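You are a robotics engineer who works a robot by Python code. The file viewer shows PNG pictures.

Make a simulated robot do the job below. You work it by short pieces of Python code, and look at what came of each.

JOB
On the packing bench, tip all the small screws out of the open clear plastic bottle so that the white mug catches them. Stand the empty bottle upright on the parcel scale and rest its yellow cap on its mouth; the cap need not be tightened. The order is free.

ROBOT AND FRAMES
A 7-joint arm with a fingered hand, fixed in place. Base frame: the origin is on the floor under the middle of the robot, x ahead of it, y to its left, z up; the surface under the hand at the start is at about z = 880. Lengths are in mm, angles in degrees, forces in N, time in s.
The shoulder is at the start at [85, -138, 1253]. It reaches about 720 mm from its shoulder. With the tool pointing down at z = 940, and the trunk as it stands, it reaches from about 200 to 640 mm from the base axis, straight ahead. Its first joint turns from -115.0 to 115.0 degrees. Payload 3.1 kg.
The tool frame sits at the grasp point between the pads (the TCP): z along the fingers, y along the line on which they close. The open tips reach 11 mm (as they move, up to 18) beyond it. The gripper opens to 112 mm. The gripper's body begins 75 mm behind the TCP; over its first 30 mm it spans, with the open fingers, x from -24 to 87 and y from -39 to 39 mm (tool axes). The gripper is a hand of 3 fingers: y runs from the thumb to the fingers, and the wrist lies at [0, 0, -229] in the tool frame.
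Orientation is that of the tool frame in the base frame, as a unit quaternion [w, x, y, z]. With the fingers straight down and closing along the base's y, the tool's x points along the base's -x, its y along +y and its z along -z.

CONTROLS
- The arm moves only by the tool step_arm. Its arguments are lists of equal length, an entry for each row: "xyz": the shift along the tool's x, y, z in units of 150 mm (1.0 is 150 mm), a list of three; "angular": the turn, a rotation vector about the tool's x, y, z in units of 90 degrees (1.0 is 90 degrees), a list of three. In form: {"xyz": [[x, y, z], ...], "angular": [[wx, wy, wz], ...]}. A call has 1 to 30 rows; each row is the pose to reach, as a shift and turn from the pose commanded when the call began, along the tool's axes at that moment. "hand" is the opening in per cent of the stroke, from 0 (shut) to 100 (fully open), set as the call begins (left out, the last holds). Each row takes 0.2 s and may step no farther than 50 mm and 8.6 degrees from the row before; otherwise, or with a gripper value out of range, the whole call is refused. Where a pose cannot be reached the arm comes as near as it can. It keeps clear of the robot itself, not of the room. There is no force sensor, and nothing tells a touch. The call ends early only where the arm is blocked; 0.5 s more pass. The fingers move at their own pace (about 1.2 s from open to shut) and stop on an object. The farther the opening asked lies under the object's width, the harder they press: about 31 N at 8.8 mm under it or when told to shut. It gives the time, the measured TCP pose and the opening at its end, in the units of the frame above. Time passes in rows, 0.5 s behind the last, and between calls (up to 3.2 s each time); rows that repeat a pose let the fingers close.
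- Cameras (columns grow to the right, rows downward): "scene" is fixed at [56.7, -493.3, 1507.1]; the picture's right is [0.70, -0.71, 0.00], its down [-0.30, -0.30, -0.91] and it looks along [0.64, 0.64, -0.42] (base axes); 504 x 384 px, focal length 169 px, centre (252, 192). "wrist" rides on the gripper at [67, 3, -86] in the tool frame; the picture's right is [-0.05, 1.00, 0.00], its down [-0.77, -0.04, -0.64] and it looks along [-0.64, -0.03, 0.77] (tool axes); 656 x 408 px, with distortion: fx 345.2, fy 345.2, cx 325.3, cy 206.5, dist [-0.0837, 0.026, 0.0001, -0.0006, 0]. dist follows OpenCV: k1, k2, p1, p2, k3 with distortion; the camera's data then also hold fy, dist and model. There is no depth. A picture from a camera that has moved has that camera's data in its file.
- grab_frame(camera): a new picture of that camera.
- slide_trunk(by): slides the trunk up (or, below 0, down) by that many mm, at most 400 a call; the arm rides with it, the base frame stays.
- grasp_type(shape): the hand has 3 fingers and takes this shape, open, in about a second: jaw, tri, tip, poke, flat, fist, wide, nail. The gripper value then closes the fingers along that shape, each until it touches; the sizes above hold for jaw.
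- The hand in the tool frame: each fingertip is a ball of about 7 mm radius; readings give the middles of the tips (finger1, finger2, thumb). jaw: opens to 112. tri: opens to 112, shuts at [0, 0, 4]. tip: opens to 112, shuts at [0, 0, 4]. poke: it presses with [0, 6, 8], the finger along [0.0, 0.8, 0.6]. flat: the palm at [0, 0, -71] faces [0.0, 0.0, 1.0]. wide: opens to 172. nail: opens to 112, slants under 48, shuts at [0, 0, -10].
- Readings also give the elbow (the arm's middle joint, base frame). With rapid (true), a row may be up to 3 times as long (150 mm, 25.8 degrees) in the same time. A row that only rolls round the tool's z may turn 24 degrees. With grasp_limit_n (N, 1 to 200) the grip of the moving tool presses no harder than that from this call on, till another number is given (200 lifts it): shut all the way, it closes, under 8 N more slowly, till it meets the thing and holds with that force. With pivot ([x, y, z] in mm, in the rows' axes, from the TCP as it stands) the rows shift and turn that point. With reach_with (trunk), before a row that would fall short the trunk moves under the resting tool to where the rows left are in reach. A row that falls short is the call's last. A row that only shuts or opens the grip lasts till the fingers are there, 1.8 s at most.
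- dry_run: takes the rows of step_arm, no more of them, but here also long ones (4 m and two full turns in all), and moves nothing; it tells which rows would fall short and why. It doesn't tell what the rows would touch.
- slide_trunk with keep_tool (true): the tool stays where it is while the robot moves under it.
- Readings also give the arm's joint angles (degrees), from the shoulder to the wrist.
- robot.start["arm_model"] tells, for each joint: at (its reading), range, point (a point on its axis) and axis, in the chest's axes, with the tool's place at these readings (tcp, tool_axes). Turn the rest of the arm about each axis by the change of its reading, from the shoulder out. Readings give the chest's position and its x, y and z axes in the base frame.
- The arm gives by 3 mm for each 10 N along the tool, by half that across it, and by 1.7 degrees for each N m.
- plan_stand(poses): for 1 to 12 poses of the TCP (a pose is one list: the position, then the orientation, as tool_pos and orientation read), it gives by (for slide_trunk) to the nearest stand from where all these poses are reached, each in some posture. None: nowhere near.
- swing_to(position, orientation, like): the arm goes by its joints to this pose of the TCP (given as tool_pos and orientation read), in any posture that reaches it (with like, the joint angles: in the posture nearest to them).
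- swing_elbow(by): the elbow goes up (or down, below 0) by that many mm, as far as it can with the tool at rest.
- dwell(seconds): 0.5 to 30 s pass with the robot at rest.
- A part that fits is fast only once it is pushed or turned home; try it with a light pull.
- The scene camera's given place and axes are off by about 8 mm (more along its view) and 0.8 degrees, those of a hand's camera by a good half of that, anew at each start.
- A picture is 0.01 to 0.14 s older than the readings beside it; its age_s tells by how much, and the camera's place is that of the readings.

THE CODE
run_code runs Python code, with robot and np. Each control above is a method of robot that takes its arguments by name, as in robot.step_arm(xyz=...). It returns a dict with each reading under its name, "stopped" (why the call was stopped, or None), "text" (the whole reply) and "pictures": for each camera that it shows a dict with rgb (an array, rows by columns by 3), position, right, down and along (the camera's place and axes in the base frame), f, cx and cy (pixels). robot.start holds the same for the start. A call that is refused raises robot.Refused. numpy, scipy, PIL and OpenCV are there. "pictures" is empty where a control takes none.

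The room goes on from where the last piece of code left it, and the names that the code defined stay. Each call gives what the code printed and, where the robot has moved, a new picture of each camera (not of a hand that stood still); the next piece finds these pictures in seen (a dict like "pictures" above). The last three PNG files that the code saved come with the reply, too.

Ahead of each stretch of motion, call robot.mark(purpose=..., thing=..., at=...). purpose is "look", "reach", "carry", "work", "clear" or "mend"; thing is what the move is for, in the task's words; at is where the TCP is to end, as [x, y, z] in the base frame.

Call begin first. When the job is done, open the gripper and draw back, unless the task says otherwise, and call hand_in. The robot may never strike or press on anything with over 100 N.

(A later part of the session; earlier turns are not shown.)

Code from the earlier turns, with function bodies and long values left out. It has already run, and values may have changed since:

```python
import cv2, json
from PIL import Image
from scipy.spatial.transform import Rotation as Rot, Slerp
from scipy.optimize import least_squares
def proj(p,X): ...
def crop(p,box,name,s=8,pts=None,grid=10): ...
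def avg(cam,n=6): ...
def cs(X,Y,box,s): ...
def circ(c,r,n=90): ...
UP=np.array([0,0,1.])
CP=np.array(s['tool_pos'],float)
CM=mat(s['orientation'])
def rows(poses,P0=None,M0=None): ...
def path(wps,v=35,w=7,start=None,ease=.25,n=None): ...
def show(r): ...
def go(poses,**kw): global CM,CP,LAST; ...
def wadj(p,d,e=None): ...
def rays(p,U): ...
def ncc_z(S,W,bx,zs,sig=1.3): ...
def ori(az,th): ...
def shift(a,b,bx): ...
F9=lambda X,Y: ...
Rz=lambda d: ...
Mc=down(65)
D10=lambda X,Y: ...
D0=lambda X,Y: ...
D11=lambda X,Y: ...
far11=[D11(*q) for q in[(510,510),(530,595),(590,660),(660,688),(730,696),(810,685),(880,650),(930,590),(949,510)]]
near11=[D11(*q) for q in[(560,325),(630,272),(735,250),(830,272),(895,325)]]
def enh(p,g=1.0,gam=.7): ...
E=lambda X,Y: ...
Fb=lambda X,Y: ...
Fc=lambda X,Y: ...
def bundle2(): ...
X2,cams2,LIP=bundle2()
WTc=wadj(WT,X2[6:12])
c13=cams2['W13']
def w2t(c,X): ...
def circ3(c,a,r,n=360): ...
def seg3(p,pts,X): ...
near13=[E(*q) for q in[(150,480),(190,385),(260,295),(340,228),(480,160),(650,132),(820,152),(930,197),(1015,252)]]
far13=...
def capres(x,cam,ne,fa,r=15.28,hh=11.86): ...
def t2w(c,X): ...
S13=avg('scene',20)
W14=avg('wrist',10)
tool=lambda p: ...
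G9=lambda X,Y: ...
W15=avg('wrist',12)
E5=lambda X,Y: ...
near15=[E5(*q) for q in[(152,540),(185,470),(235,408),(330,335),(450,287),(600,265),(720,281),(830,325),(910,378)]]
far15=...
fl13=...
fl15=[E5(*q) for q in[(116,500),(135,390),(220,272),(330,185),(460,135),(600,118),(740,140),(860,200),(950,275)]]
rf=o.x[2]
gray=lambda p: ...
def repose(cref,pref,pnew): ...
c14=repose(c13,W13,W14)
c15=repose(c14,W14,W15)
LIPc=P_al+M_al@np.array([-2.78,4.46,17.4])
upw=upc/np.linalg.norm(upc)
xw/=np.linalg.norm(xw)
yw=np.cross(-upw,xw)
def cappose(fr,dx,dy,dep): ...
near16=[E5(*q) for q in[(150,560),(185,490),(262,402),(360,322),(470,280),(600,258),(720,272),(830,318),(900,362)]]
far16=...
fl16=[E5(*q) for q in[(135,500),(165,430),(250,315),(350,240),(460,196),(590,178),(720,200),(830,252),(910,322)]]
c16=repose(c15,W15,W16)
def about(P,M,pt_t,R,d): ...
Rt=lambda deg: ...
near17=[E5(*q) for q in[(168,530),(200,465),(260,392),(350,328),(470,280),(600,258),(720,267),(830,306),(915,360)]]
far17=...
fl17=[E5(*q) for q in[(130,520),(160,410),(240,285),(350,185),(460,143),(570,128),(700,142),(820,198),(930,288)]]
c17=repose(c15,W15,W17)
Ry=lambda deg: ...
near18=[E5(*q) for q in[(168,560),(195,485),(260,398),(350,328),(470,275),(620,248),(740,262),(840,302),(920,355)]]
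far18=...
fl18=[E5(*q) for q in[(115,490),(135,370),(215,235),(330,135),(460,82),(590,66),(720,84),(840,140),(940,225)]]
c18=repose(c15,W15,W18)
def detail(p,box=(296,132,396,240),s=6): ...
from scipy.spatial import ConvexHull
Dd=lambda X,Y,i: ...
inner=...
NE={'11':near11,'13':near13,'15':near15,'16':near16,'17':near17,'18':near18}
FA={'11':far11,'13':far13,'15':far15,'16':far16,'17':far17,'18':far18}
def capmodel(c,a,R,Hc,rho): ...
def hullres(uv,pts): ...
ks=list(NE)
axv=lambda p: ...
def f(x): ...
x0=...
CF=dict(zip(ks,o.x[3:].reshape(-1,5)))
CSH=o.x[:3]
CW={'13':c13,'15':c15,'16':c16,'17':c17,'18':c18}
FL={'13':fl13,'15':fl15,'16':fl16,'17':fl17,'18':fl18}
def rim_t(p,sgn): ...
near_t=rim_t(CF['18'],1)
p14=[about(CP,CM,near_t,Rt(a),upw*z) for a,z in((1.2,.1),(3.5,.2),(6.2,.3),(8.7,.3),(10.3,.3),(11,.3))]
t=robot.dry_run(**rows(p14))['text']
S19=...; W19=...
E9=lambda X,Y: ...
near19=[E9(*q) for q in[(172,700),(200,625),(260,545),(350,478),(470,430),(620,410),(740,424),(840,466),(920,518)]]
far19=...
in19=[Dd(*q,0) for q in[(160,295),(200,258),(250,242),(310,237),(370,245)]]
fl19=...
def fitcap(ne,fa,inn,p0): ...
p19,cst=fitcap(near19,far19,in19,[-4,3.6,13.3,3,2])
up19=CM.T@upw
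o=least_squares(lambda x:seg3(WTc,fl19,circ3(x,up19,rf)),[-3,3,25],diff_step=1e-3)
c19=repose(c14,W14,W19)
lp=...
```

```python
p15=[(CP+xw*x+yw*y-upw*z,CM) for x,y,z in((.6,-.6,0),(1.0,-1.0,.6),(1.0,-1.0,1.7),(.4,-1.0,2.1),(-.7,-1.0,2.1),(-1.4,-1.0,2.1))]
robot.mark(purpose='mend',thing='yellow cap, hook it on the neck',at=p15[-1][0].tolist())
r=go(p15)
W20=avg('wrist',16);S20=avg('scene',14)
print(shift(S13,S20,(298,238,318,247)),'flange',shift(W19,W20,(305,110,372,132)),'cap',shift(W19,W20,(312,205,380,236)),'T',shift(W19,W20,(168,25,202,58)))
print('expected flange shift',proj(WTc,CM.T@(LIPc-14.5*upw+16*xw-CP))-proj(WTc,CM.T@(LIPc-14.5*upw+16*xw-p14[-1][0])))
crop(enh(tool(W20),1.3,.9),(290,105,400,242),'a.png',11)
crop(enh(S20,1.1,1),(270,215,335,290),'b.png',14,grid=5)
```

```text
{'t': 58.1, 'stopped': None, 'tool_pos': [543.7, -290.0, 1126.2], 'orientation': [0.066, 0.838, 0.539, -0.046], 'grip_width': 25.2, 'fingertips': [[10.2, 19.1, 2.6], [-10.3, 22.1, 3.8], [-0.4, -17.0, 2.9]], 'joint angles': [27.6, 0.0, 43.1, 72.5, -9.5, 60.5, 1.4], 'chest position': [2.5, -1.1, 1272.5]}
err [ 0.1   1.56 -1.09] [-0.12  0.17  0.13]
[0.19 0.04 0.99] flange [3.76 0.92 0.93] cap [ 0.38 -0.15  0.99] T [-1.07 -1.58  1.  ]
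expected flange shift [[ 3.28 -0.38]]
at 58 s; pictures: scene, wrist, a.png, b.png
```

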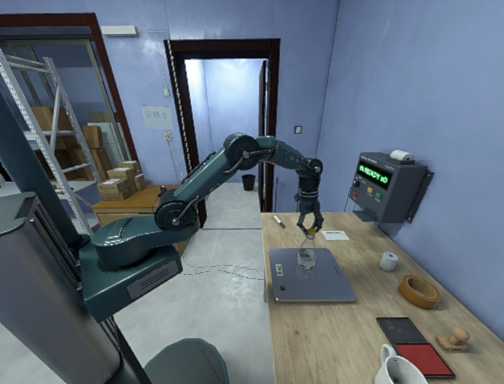

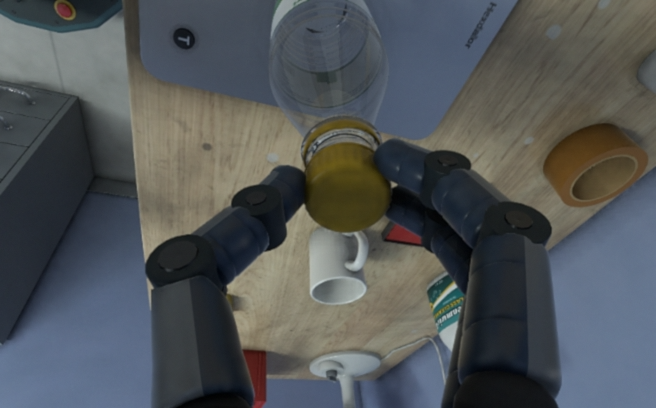

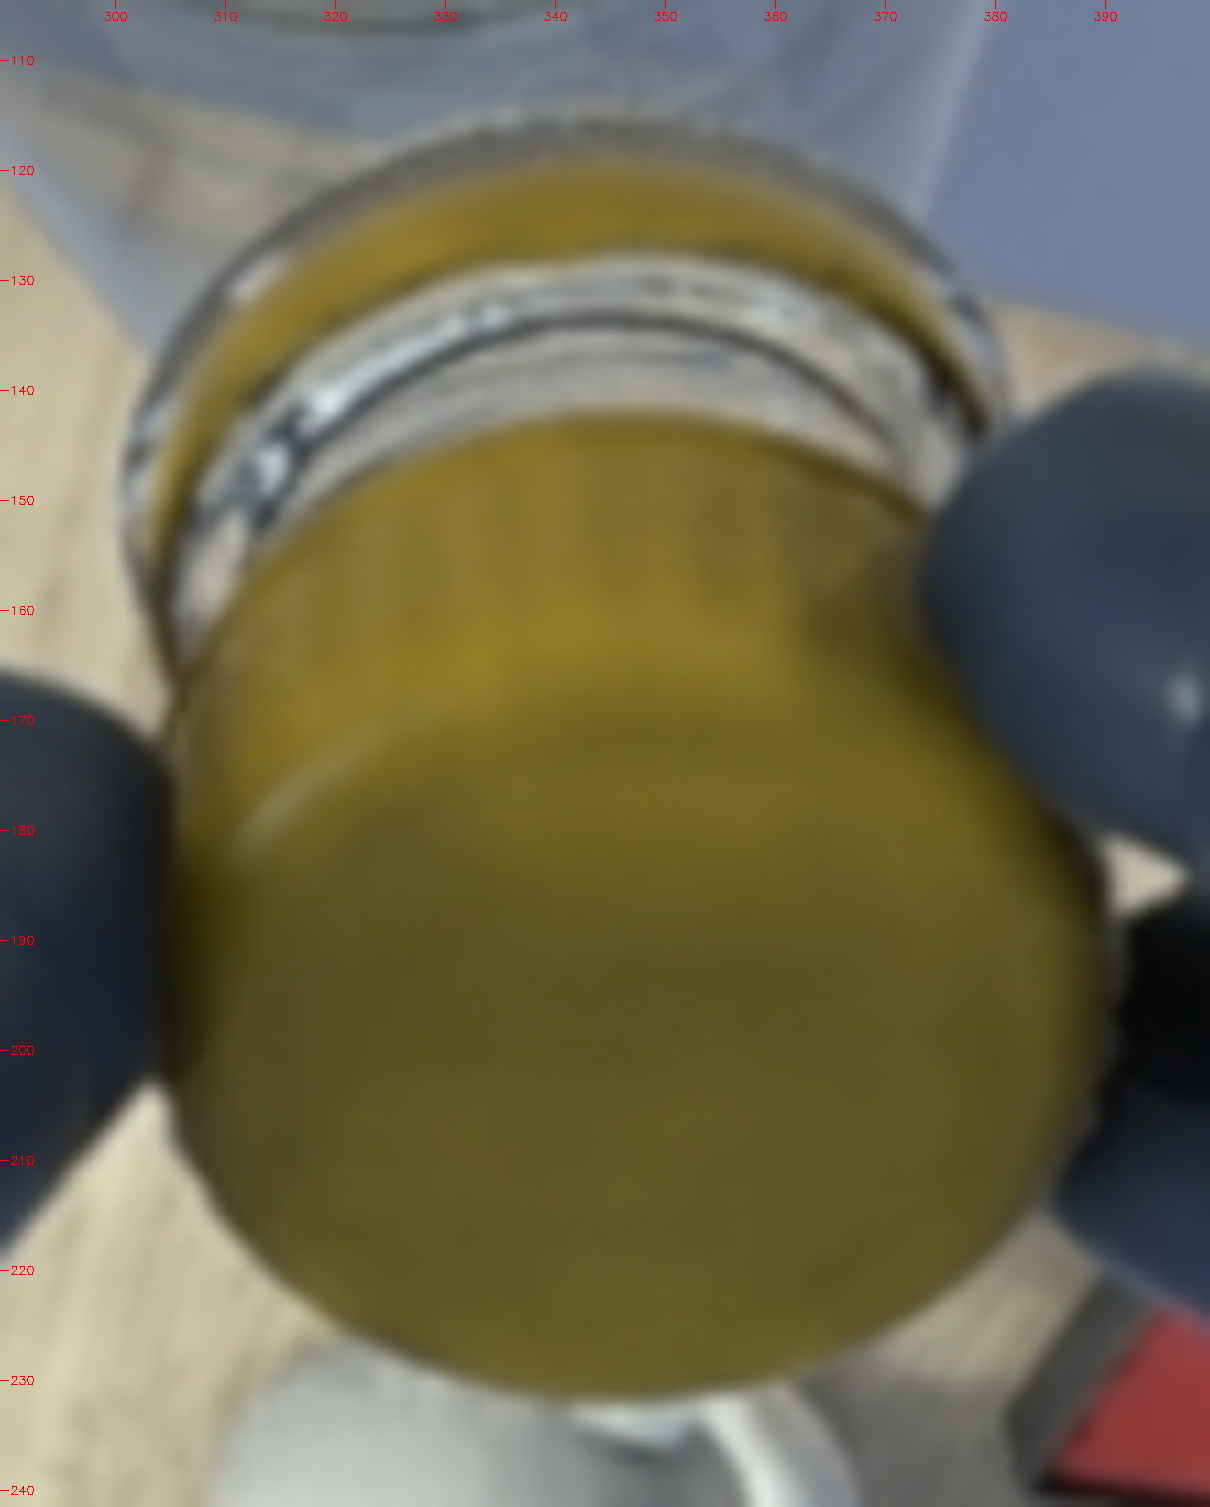

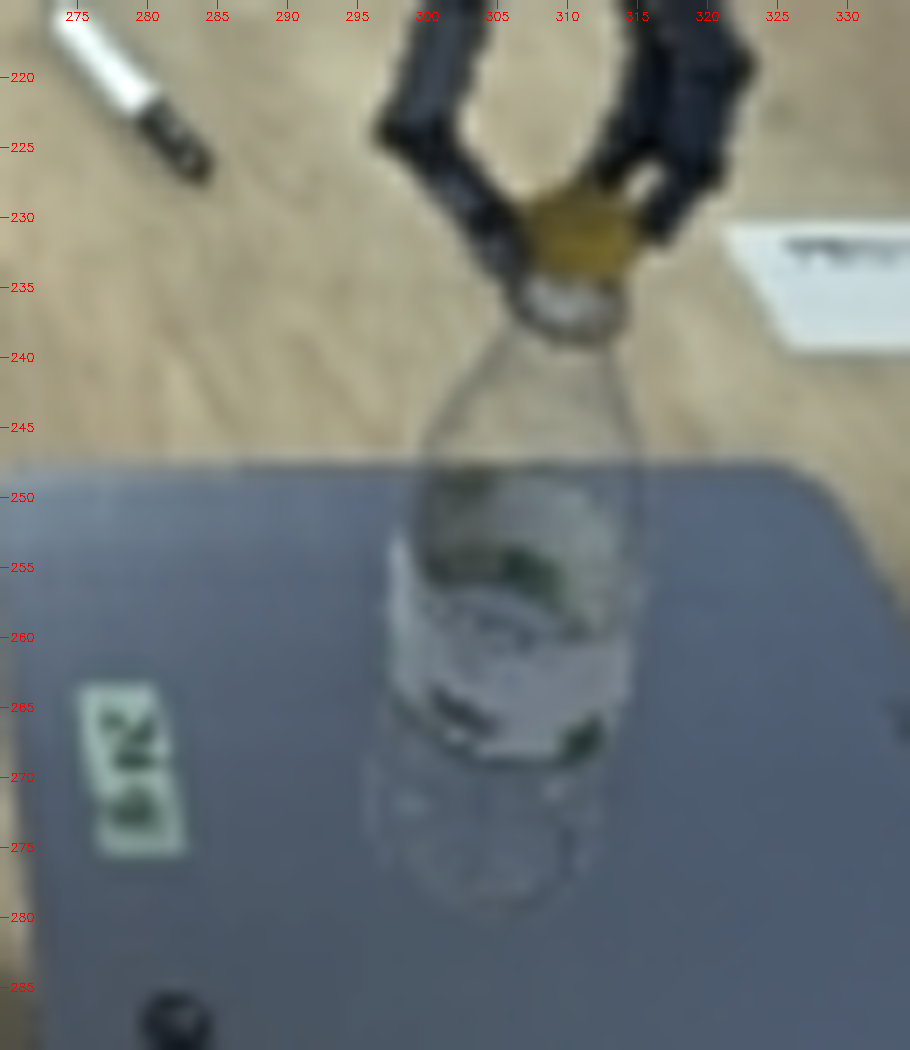

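```python
near_t=rim_t(p19,1);aw=CM@axv(p19)
rv=np.cross(aw,upw);rv=rv/np.linalg.norm(rv)*np.arccos(aw@upw);print(np.degrees(rv))
p16=[about(CP,CM,near_t,Rot.from_rotvec(rv*fr).as_matrix(),xw*x-upw*z) for fr,x,z in((.08,0,0),(.24,-.1,-.2),(.42,-.2,-.4),(.6,-.2,-.4),(.78,0,-.2),(.92,.4,.5),(1,.9,1.6),(1,1.1,2.7),(1,1.1,3.4))]
robot.mark(purpose='carry',thing='yellow cap, onto the mouth of the bottle',at=p16[-1][0].tolist())
r=go(p16)
W21=avg('wrist',16);S21=avg('scene',14)
print(shift(S13,S21,(298,238,318,247)))
crop(enh(tool(W21),1.3,.9),(290,105,400,242),'a.png',11)
crop(enh(S21,1.1,1),(270,215,335,290),'b.png',14,grid=5)
Image.fromarray(detail(W21)).save('c.png')
```

```text
[11.14 -4.11  0.04]
{'t': 60.2, 'stopped': None, 'tool_pos': [541.6, -290.9, 1122.0], 'orientation': [0.002, 0.842, 0.538, 0.037], 'grip_width': 25.0, 'fingertips': [[10.2, 19.1, 2.6], [-9.4, 23.3, 3.9], [-0.4, -17.0, 2.9]], 'joint angles': [32.3, 0.6, 45.6, 68.8, 4.2, 63.6, -9.8], 'chest position': [2.5, -1.4, 1272.5]}
err [-1.49  2.34 -0.11] [0.05 0.2  0.07]
[0.31 0.12 0.99]
at 60 s; pictures: scene, wrist, a.png, b.png, c.png
```

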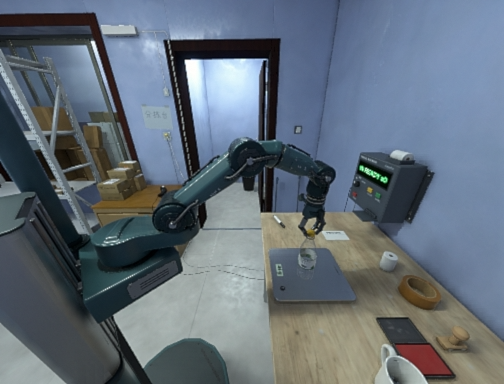

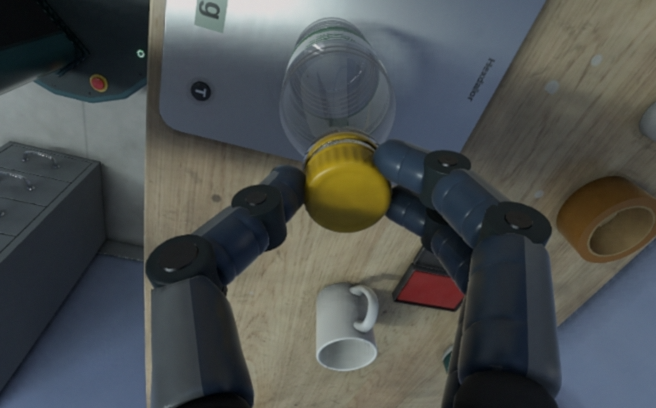

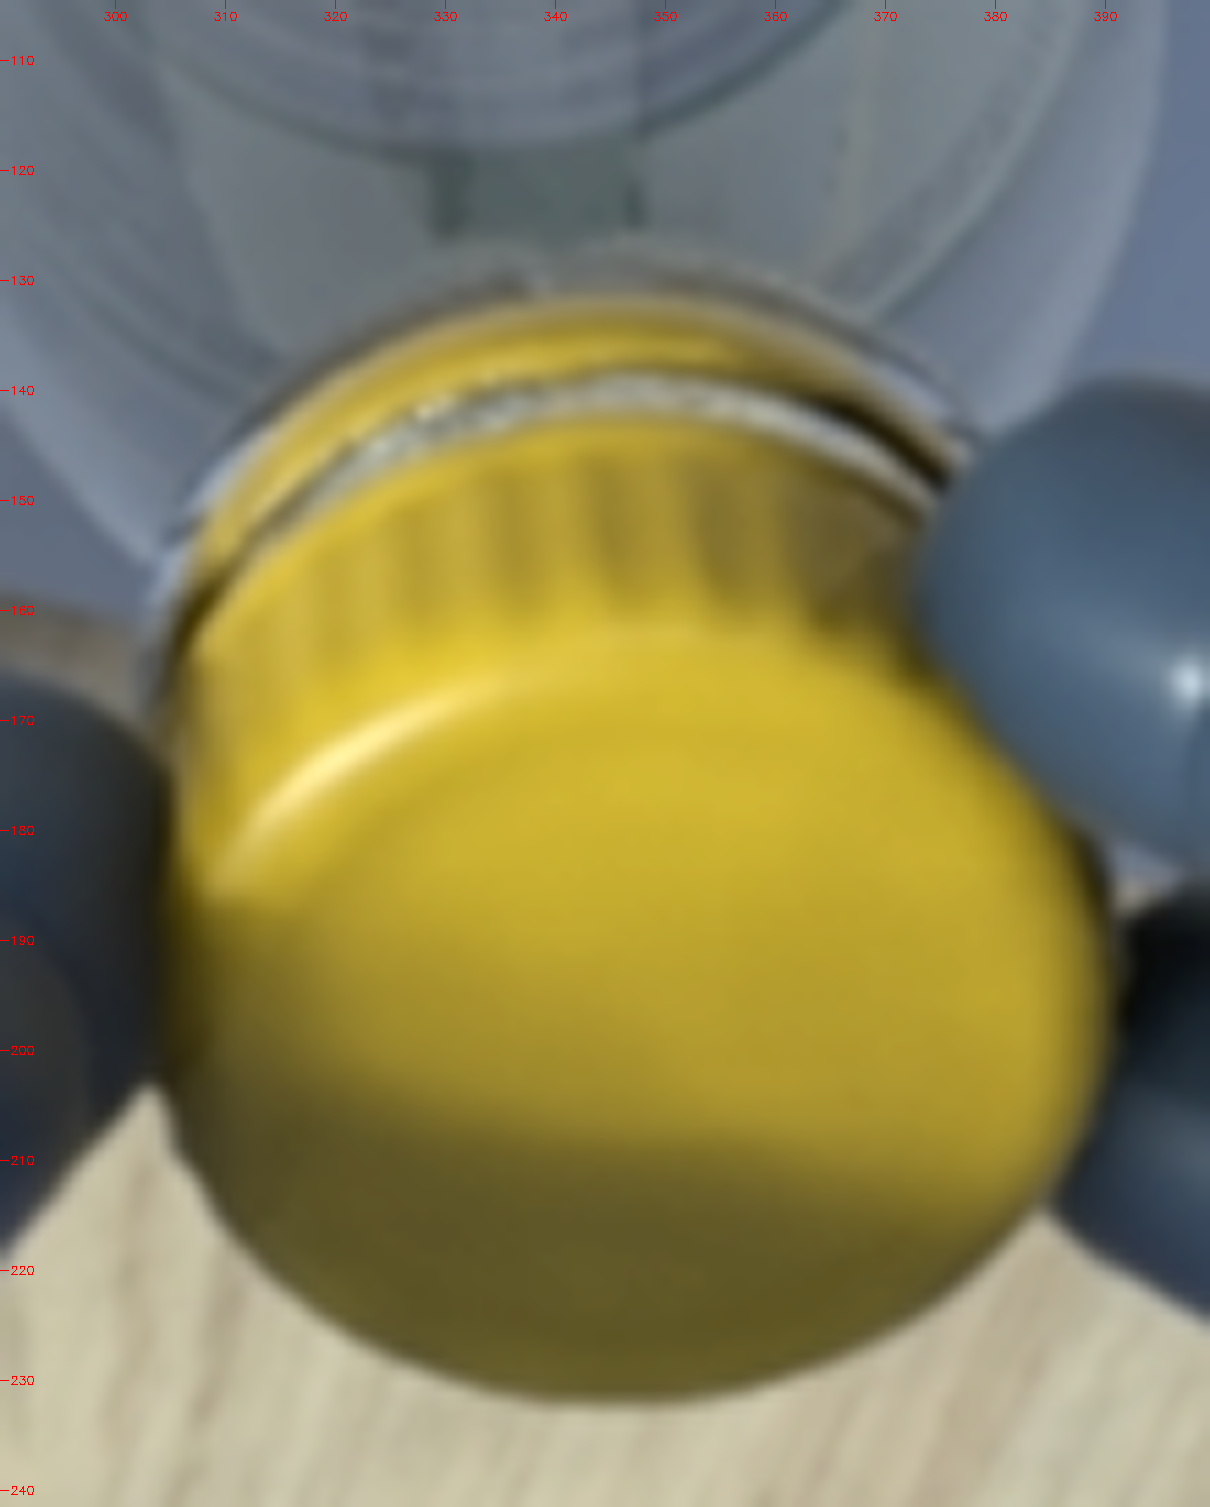

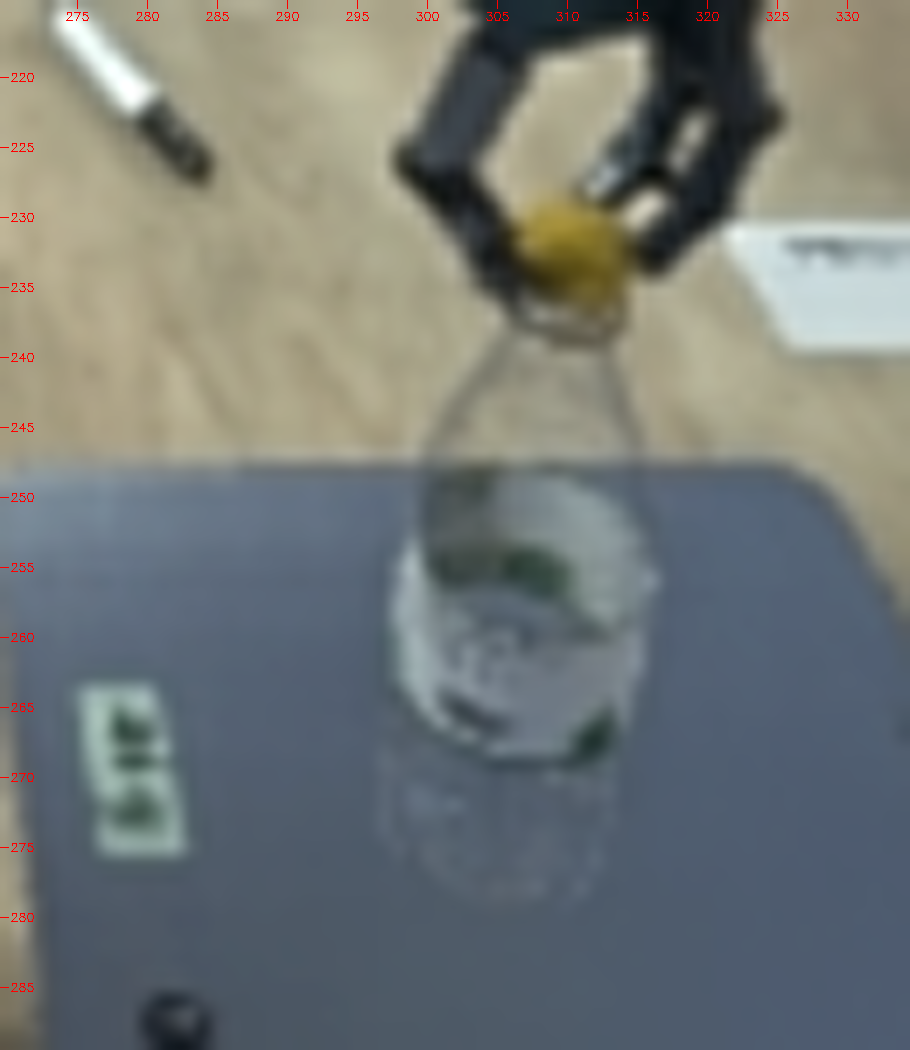

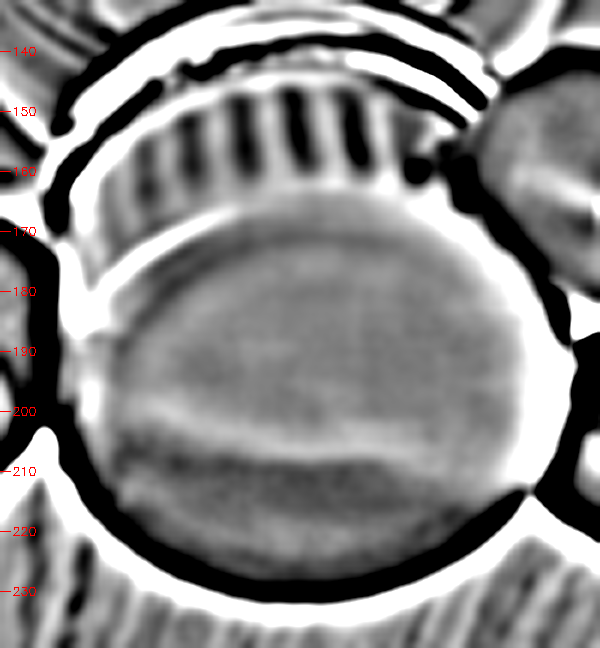

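```python
fl21=[E9(*q) for q in[(140,690),(160,565),(235,440),(340,335),(470,275),(620,254),(750,275),(870,332),(975,425)]]
up21=CM.T@upw
o=least_squares(lambda x:seg3(WTc,fl21,circ3(x,up21,rf)),[-3,3,20],diff_step=1e-3);print('free flange',o.x,'lip',o.x+14.5*up21,'predicted lip',CM.T@(LIPc-CP),'cap bottom',p19[:3])
print('cap shift',shift(W20,W21,(312,215,380,238)))
for bx in((298,238,318,247),(295,252,318,272),(294,266,316,282)):print(bx,shift(S19,S21,bx))
c21=repose(c15,W15,W21);c14r=c14
crop(enh(W21,1.3,.9),(255,0,415,170),'a.png',7,np.vstack([proj(c21,circ(np.r_[LIP[:2]+Mc[:2,0]*.76-Mc[:2,1]*.3,X2[13]+z],r_,90)) for z,r_ in((.5,26.5),(64.6,31.8),(113,31.8),(199.3,16.2))]))
crop(enh(W14,1.3,.9),(255,0,415,170),'b.png',7,np.vstack([proj(c14,circ(np.r_[LIP[:2]+Mc[:2,0]*.76-Mc[:2,1]*.3,X2[13]+z],r_,90)) for z,r_ in((.5,26.5),(64.6,31.8),(113,31.8),(199.3,16.2))]))
ims=[np.rot90(cv2.resize(np.ascontiguousarray(S_['rgb'][261:278,273:285]),None,fx=20,fy=20,interpolation=cv2.INTER_LANCZOS4),1) for S_ in(S19,S20,S21)]
Image.fromarray(np.hstack(ims)).save('c.png')
```

```text
free flange [-4.17  3.73 22.51] lip [-3.32  4.36  8.05] predicted lip [-0.33  4.1   6.99] cap bottom [-3.72  3.57 12.85]
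cap shift [-0.41  0.58  0.86]
(298, 238, 318, 247) [0.18 0.09 0.99]
(295, 252, 318, 272) [0.6  0.12 0.84]
(294, 266, 316, 282) [0.66 0.25 0.81]
n 96 d [-1.2   0.93 -0.74 -0.17 -0.   -0.04] med res 0.10510172709250298
at 60 s; pictures: a.png, b.png, c.png
```

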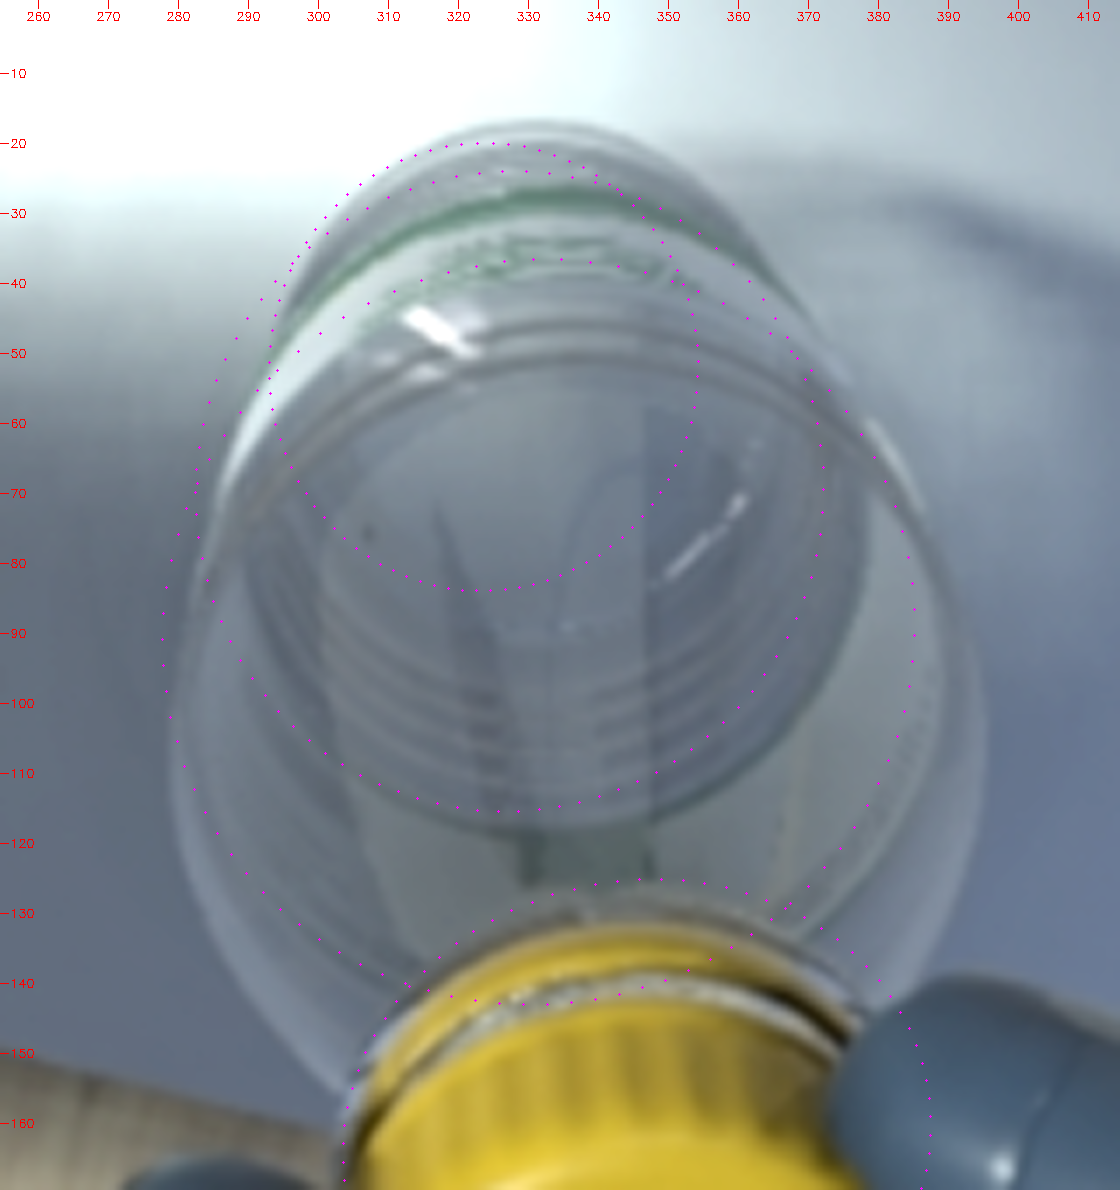

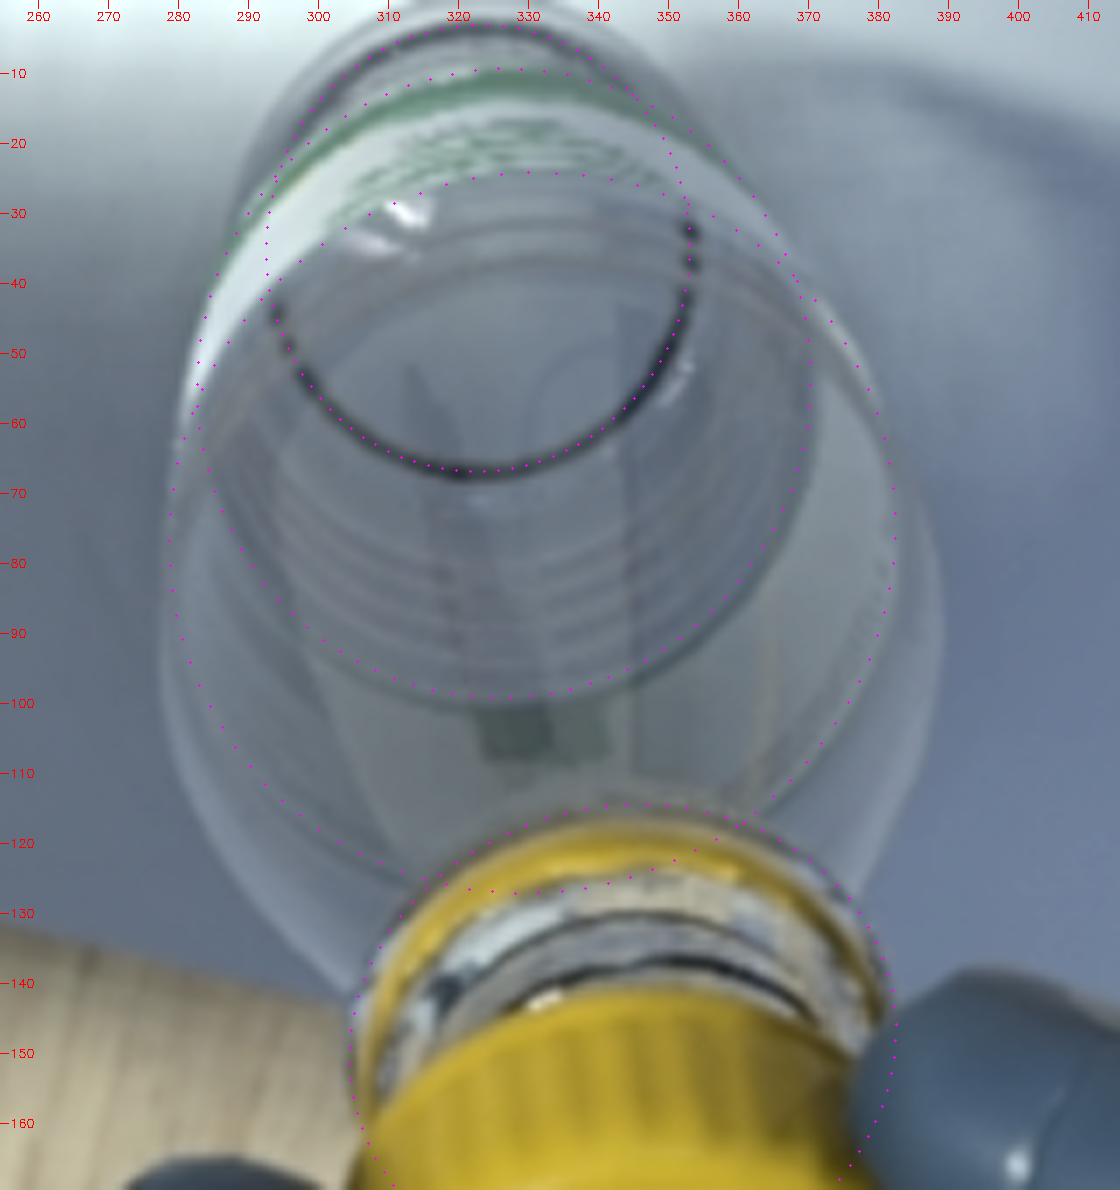

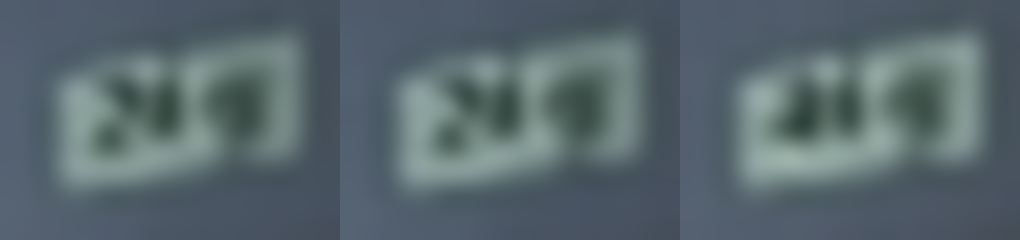

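```python
neck=CP+CM@np.array([-3.7,3.8,8.]);base=neck-213*upw+5.8*yw-0.6*xw
ax=(neck-base)/np.linalg.norm(neck-base);rv=np.cross(ax,upw)
piv=base-26.5*yw;piv_t=CM.T@(piv-CP)
p17=[about(CP,CM,piv_t,Rot.from_rotvec(rv*fr).as_matrix(),-upw*z) for fr,z in((.12,0),(.38,0),(.66,.2),(.9,.7),(1,1.6),(1,2.5),(1,3.0))]
print([(np.round((P-CP)@yw,1),np.round((P-CP)@upw,1)) for P,M in p17])
robot.mark(purpose='carry',thing='yellow cap, onto the mouth of the bottle',at=p17[-1][0].tolist())
r=go(p17)
W22=avg('wrist',12);S22=avg('scene',14)
for bx in((298,238,318,247),(295,252,318,272),(294,266,316,282)):print(bx,shift(S19,S22,bx))
crop(enh(tool(W22),1.3,.9),(255,0,415,242),'a.png',6)
crop(enh(S22,1.1,1),(270,215,335,290),'b.png',14,grid=5)
Image.fromarray(detail(W22)).save('c.png')
```

```text
[(np.float64(0.7), np.float64(-0.1)), (np.float64(2.3), np.float64(-0.2)), (np.float64(4.0), np.float64(-0.5)), (np.float64(5.4), np.float64(-1.2)), (np.float64(6.0), np.float64(-2.1)), (np.float64(6.0), np.float64(-3.0)), (np.float64(6.0), np.float64(-3.5))]
{'t': 61.8, 'stopped': None, 'tool_pos': [547.7, -296.6, 1119.9], 'orientation': [-0.011, 0.843, 0.537, 0.03], 'grip_width': 25.0, 'fingertips': [[10.1, 18.7, 3.7], [-9.4, 23.3, 3.9], [0.1, -16.2, 3.5]], 'joint angles': [32.3, 0.5, 50.5, 59.9, 4.0, 69.2, -9.4], 'chest position': [0.9, -1.0, 1271.5]}
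err [-0.59 -0.25  1.29] [ 0.08  0.34 -0.04]
(298, 238, 318, 247) [ 1.56 -0.48  0.96]
(295, 252, 318, 272) [ 1.14 -0.3   0.76]
(294, 266, 316, 282) [ 0.81 -0.02  0.81]
at 62 s; pictures: scene, wrist, a.png, b.png, c.png
```

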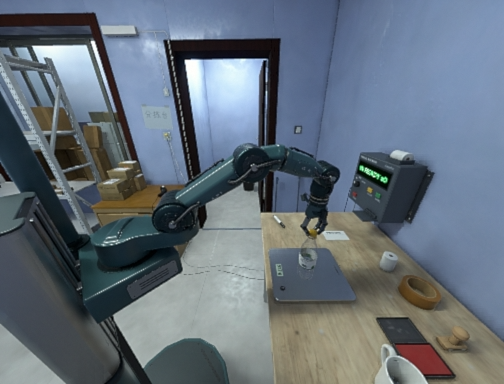

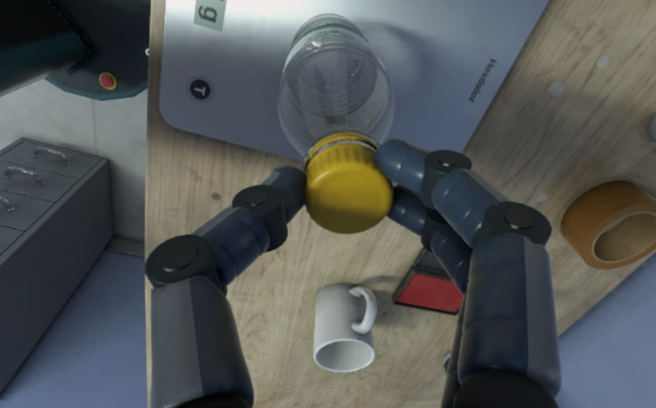

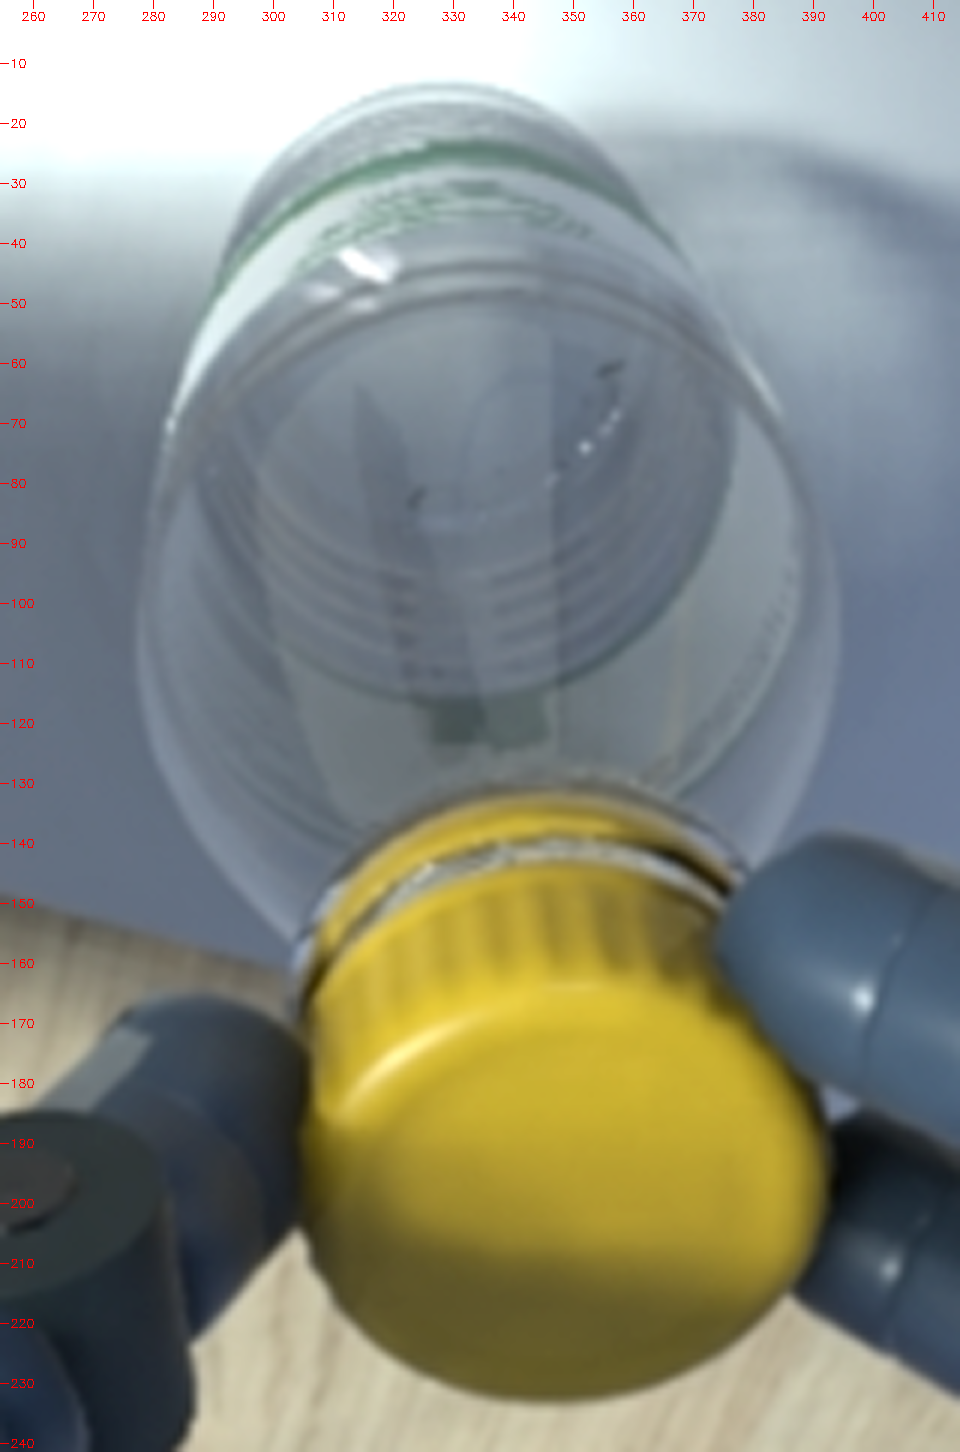

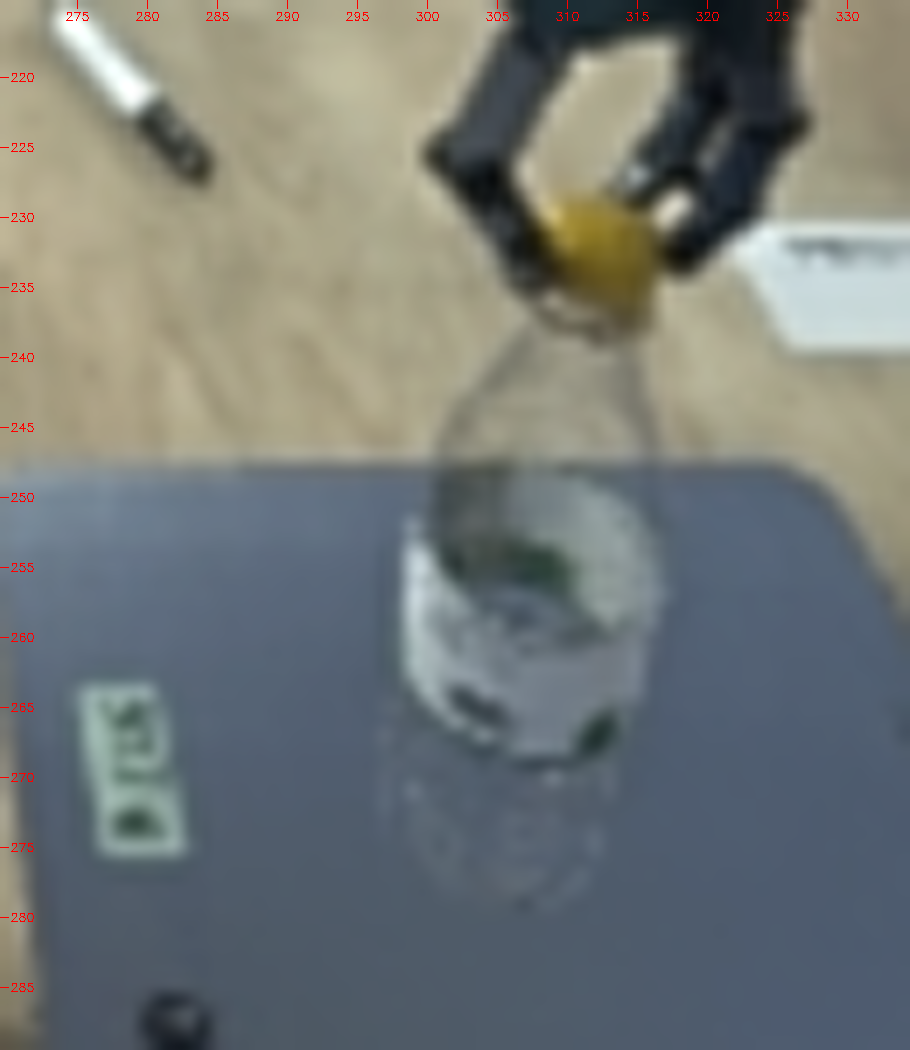

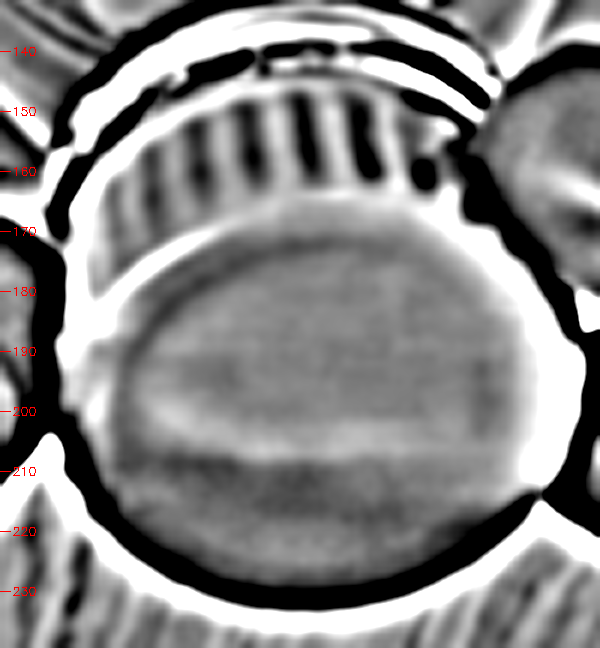

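```python
robot.mark(purpose='clear',thing='yellow cap',at=(CP+upw*1.5).tolist())
r=go([(CP+upw*1.0,CM),(CP+upw*1.5,CM)],hand=55)
W23=avg('wrist',10);S23=avg('scene',12)
crop(enh(tool(W23),1.3,.9),(255,0,415,242),'a.png',6)
crop(enh(S23,1.1,1),(270,215,335,290),'b.png',14,grid=5)
```

```text
{'t': 62.7, 'stopped': None, 'tool_pos': [547.8, -296.7, 1119.4], 'orientation': [-0.012, 0.843, 0.537, 0.03], 'grip_width': 38.9, 'fingertips': [[10.2, 26.0, 3.7], [-10.4, 28.8, 4.0], [-0.3, -24.7, 2.5]], 'joint angles': [32.3, 0.6, 50.3, 60.2, 4.0, 69.3, -9.4], 'chest position': [2.1, -1.0, 1272.1]}
err [-0.48 -0.35 -0.71] [ 0.17  0.4  -0.03]
at 63 s; pictures: scene, wrist, a.png, b.png
```

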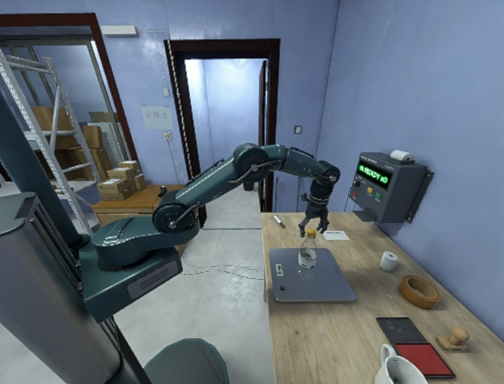

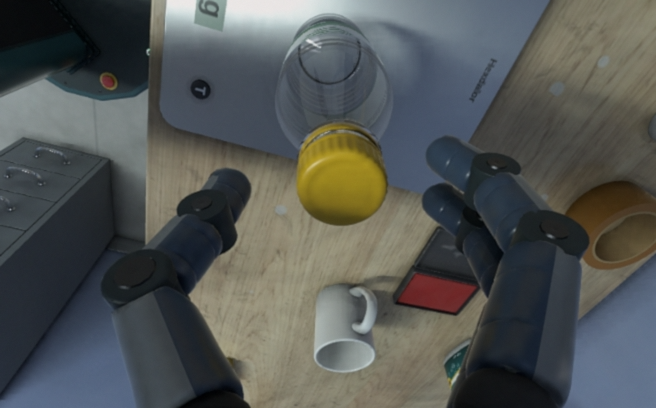

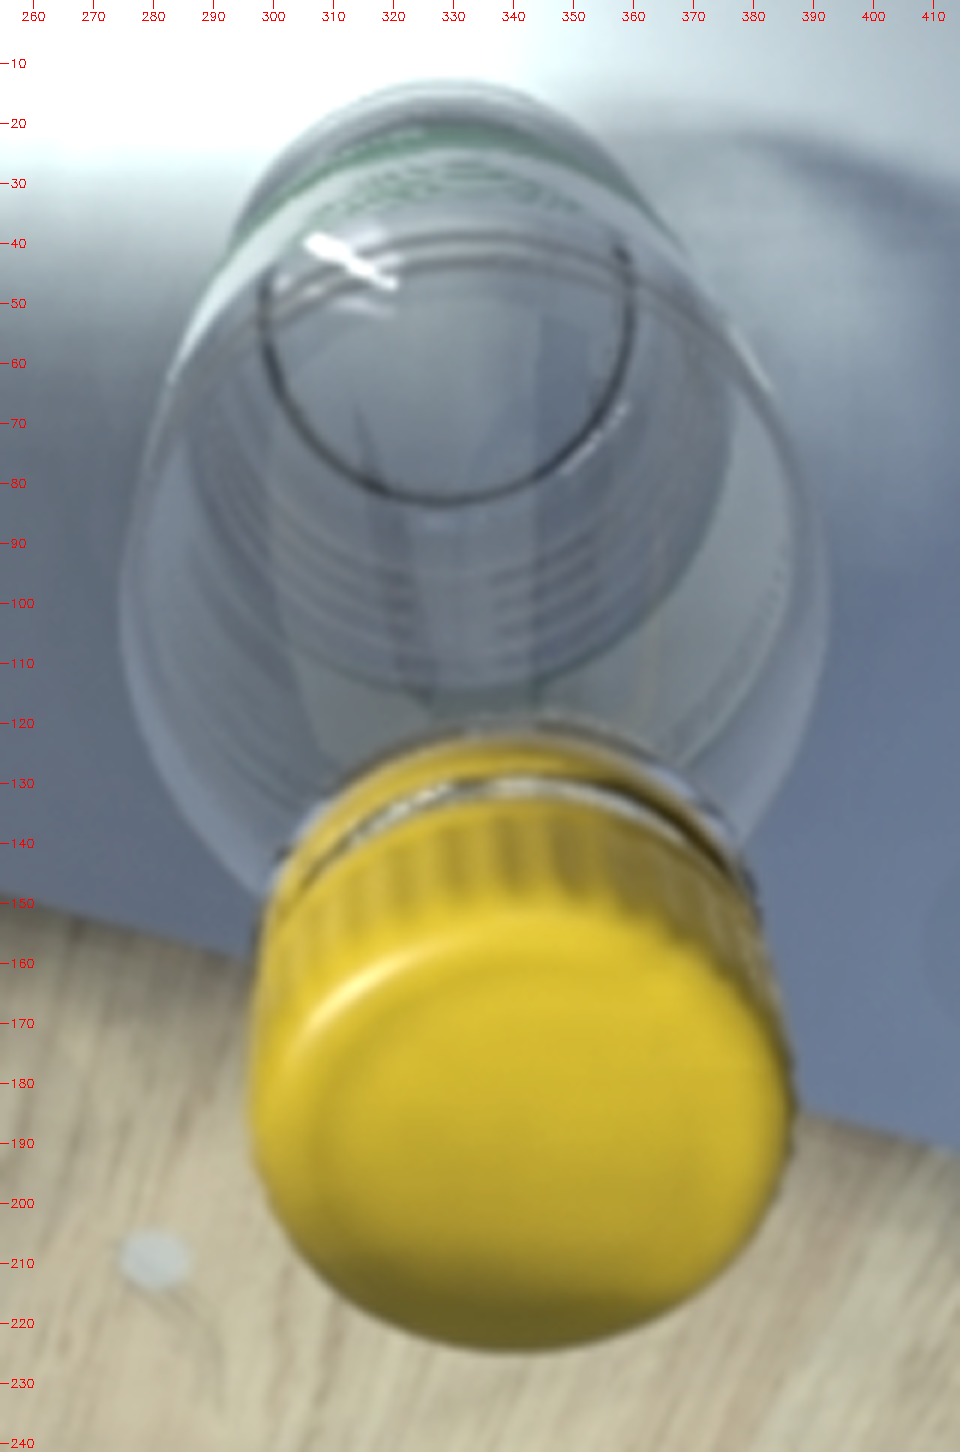

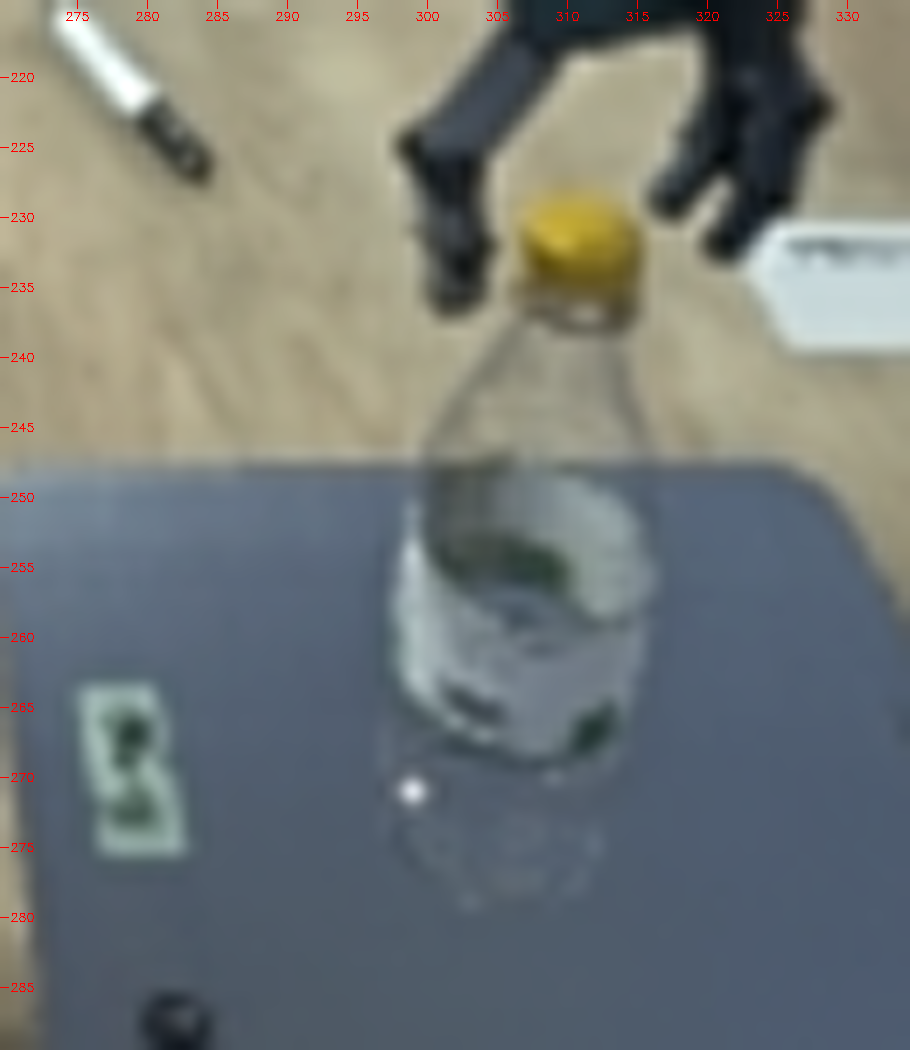

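```python
END=np.array([420,-400,1240.])
p18=path([(CP+[-2,0,48],CM),(np.array([500,-325,1215.]),Mc),(END,Mc)],v=26,w=6,ease=.3)
t=robot.dry_run(**rows(p18))['text'];print(len(p18),t)
if t.startswith('every'):
    robot.mark(purpose='clear',thing='bottle with its yellow cap',at=END.tolist())
    r=go(p18,hand=100)
    W24=avg('wrist',8);S24=avg('scene',12)
    crop(enh(W24,1.2,.9),(0,0,656,408),'a.png',3,grid=0)
    crop(enh(S24,1.1,1),(255,205,480,384),'b.png',7,grid=0)
```

```text
13 every row is in reach
fingertips at the last pose, as now bent (base frame): [[458.0, -405.0, 1235.0], [451.0, -424.0, 1235.0], [386.0, -383.0, 1237.0]]
{'t': 66.2, 'stopped': None, 'tool_pos': [421.4, -400.3, 1240.6], 'orientation': [-0.002, 0.844, 0.537, -0.002], 'grip_width': 111.9, 'fingertips': [[10.2, 63.4, 5.0], [-10.2, 63.3, 3.7], [-0.6, -64.4, 3.6]], 'joint angles': [43.6, 5.6, 37.6, 53.0, -0.2, 89.6, -24.2], 'chest position': [2.1, -1.3, 1272.5]}
err [ 1.4 -0.3  0.6] [ 0.07  0.32 -0.07]
at 66 s; pictures: scene, wrist, a.png, b.png
```

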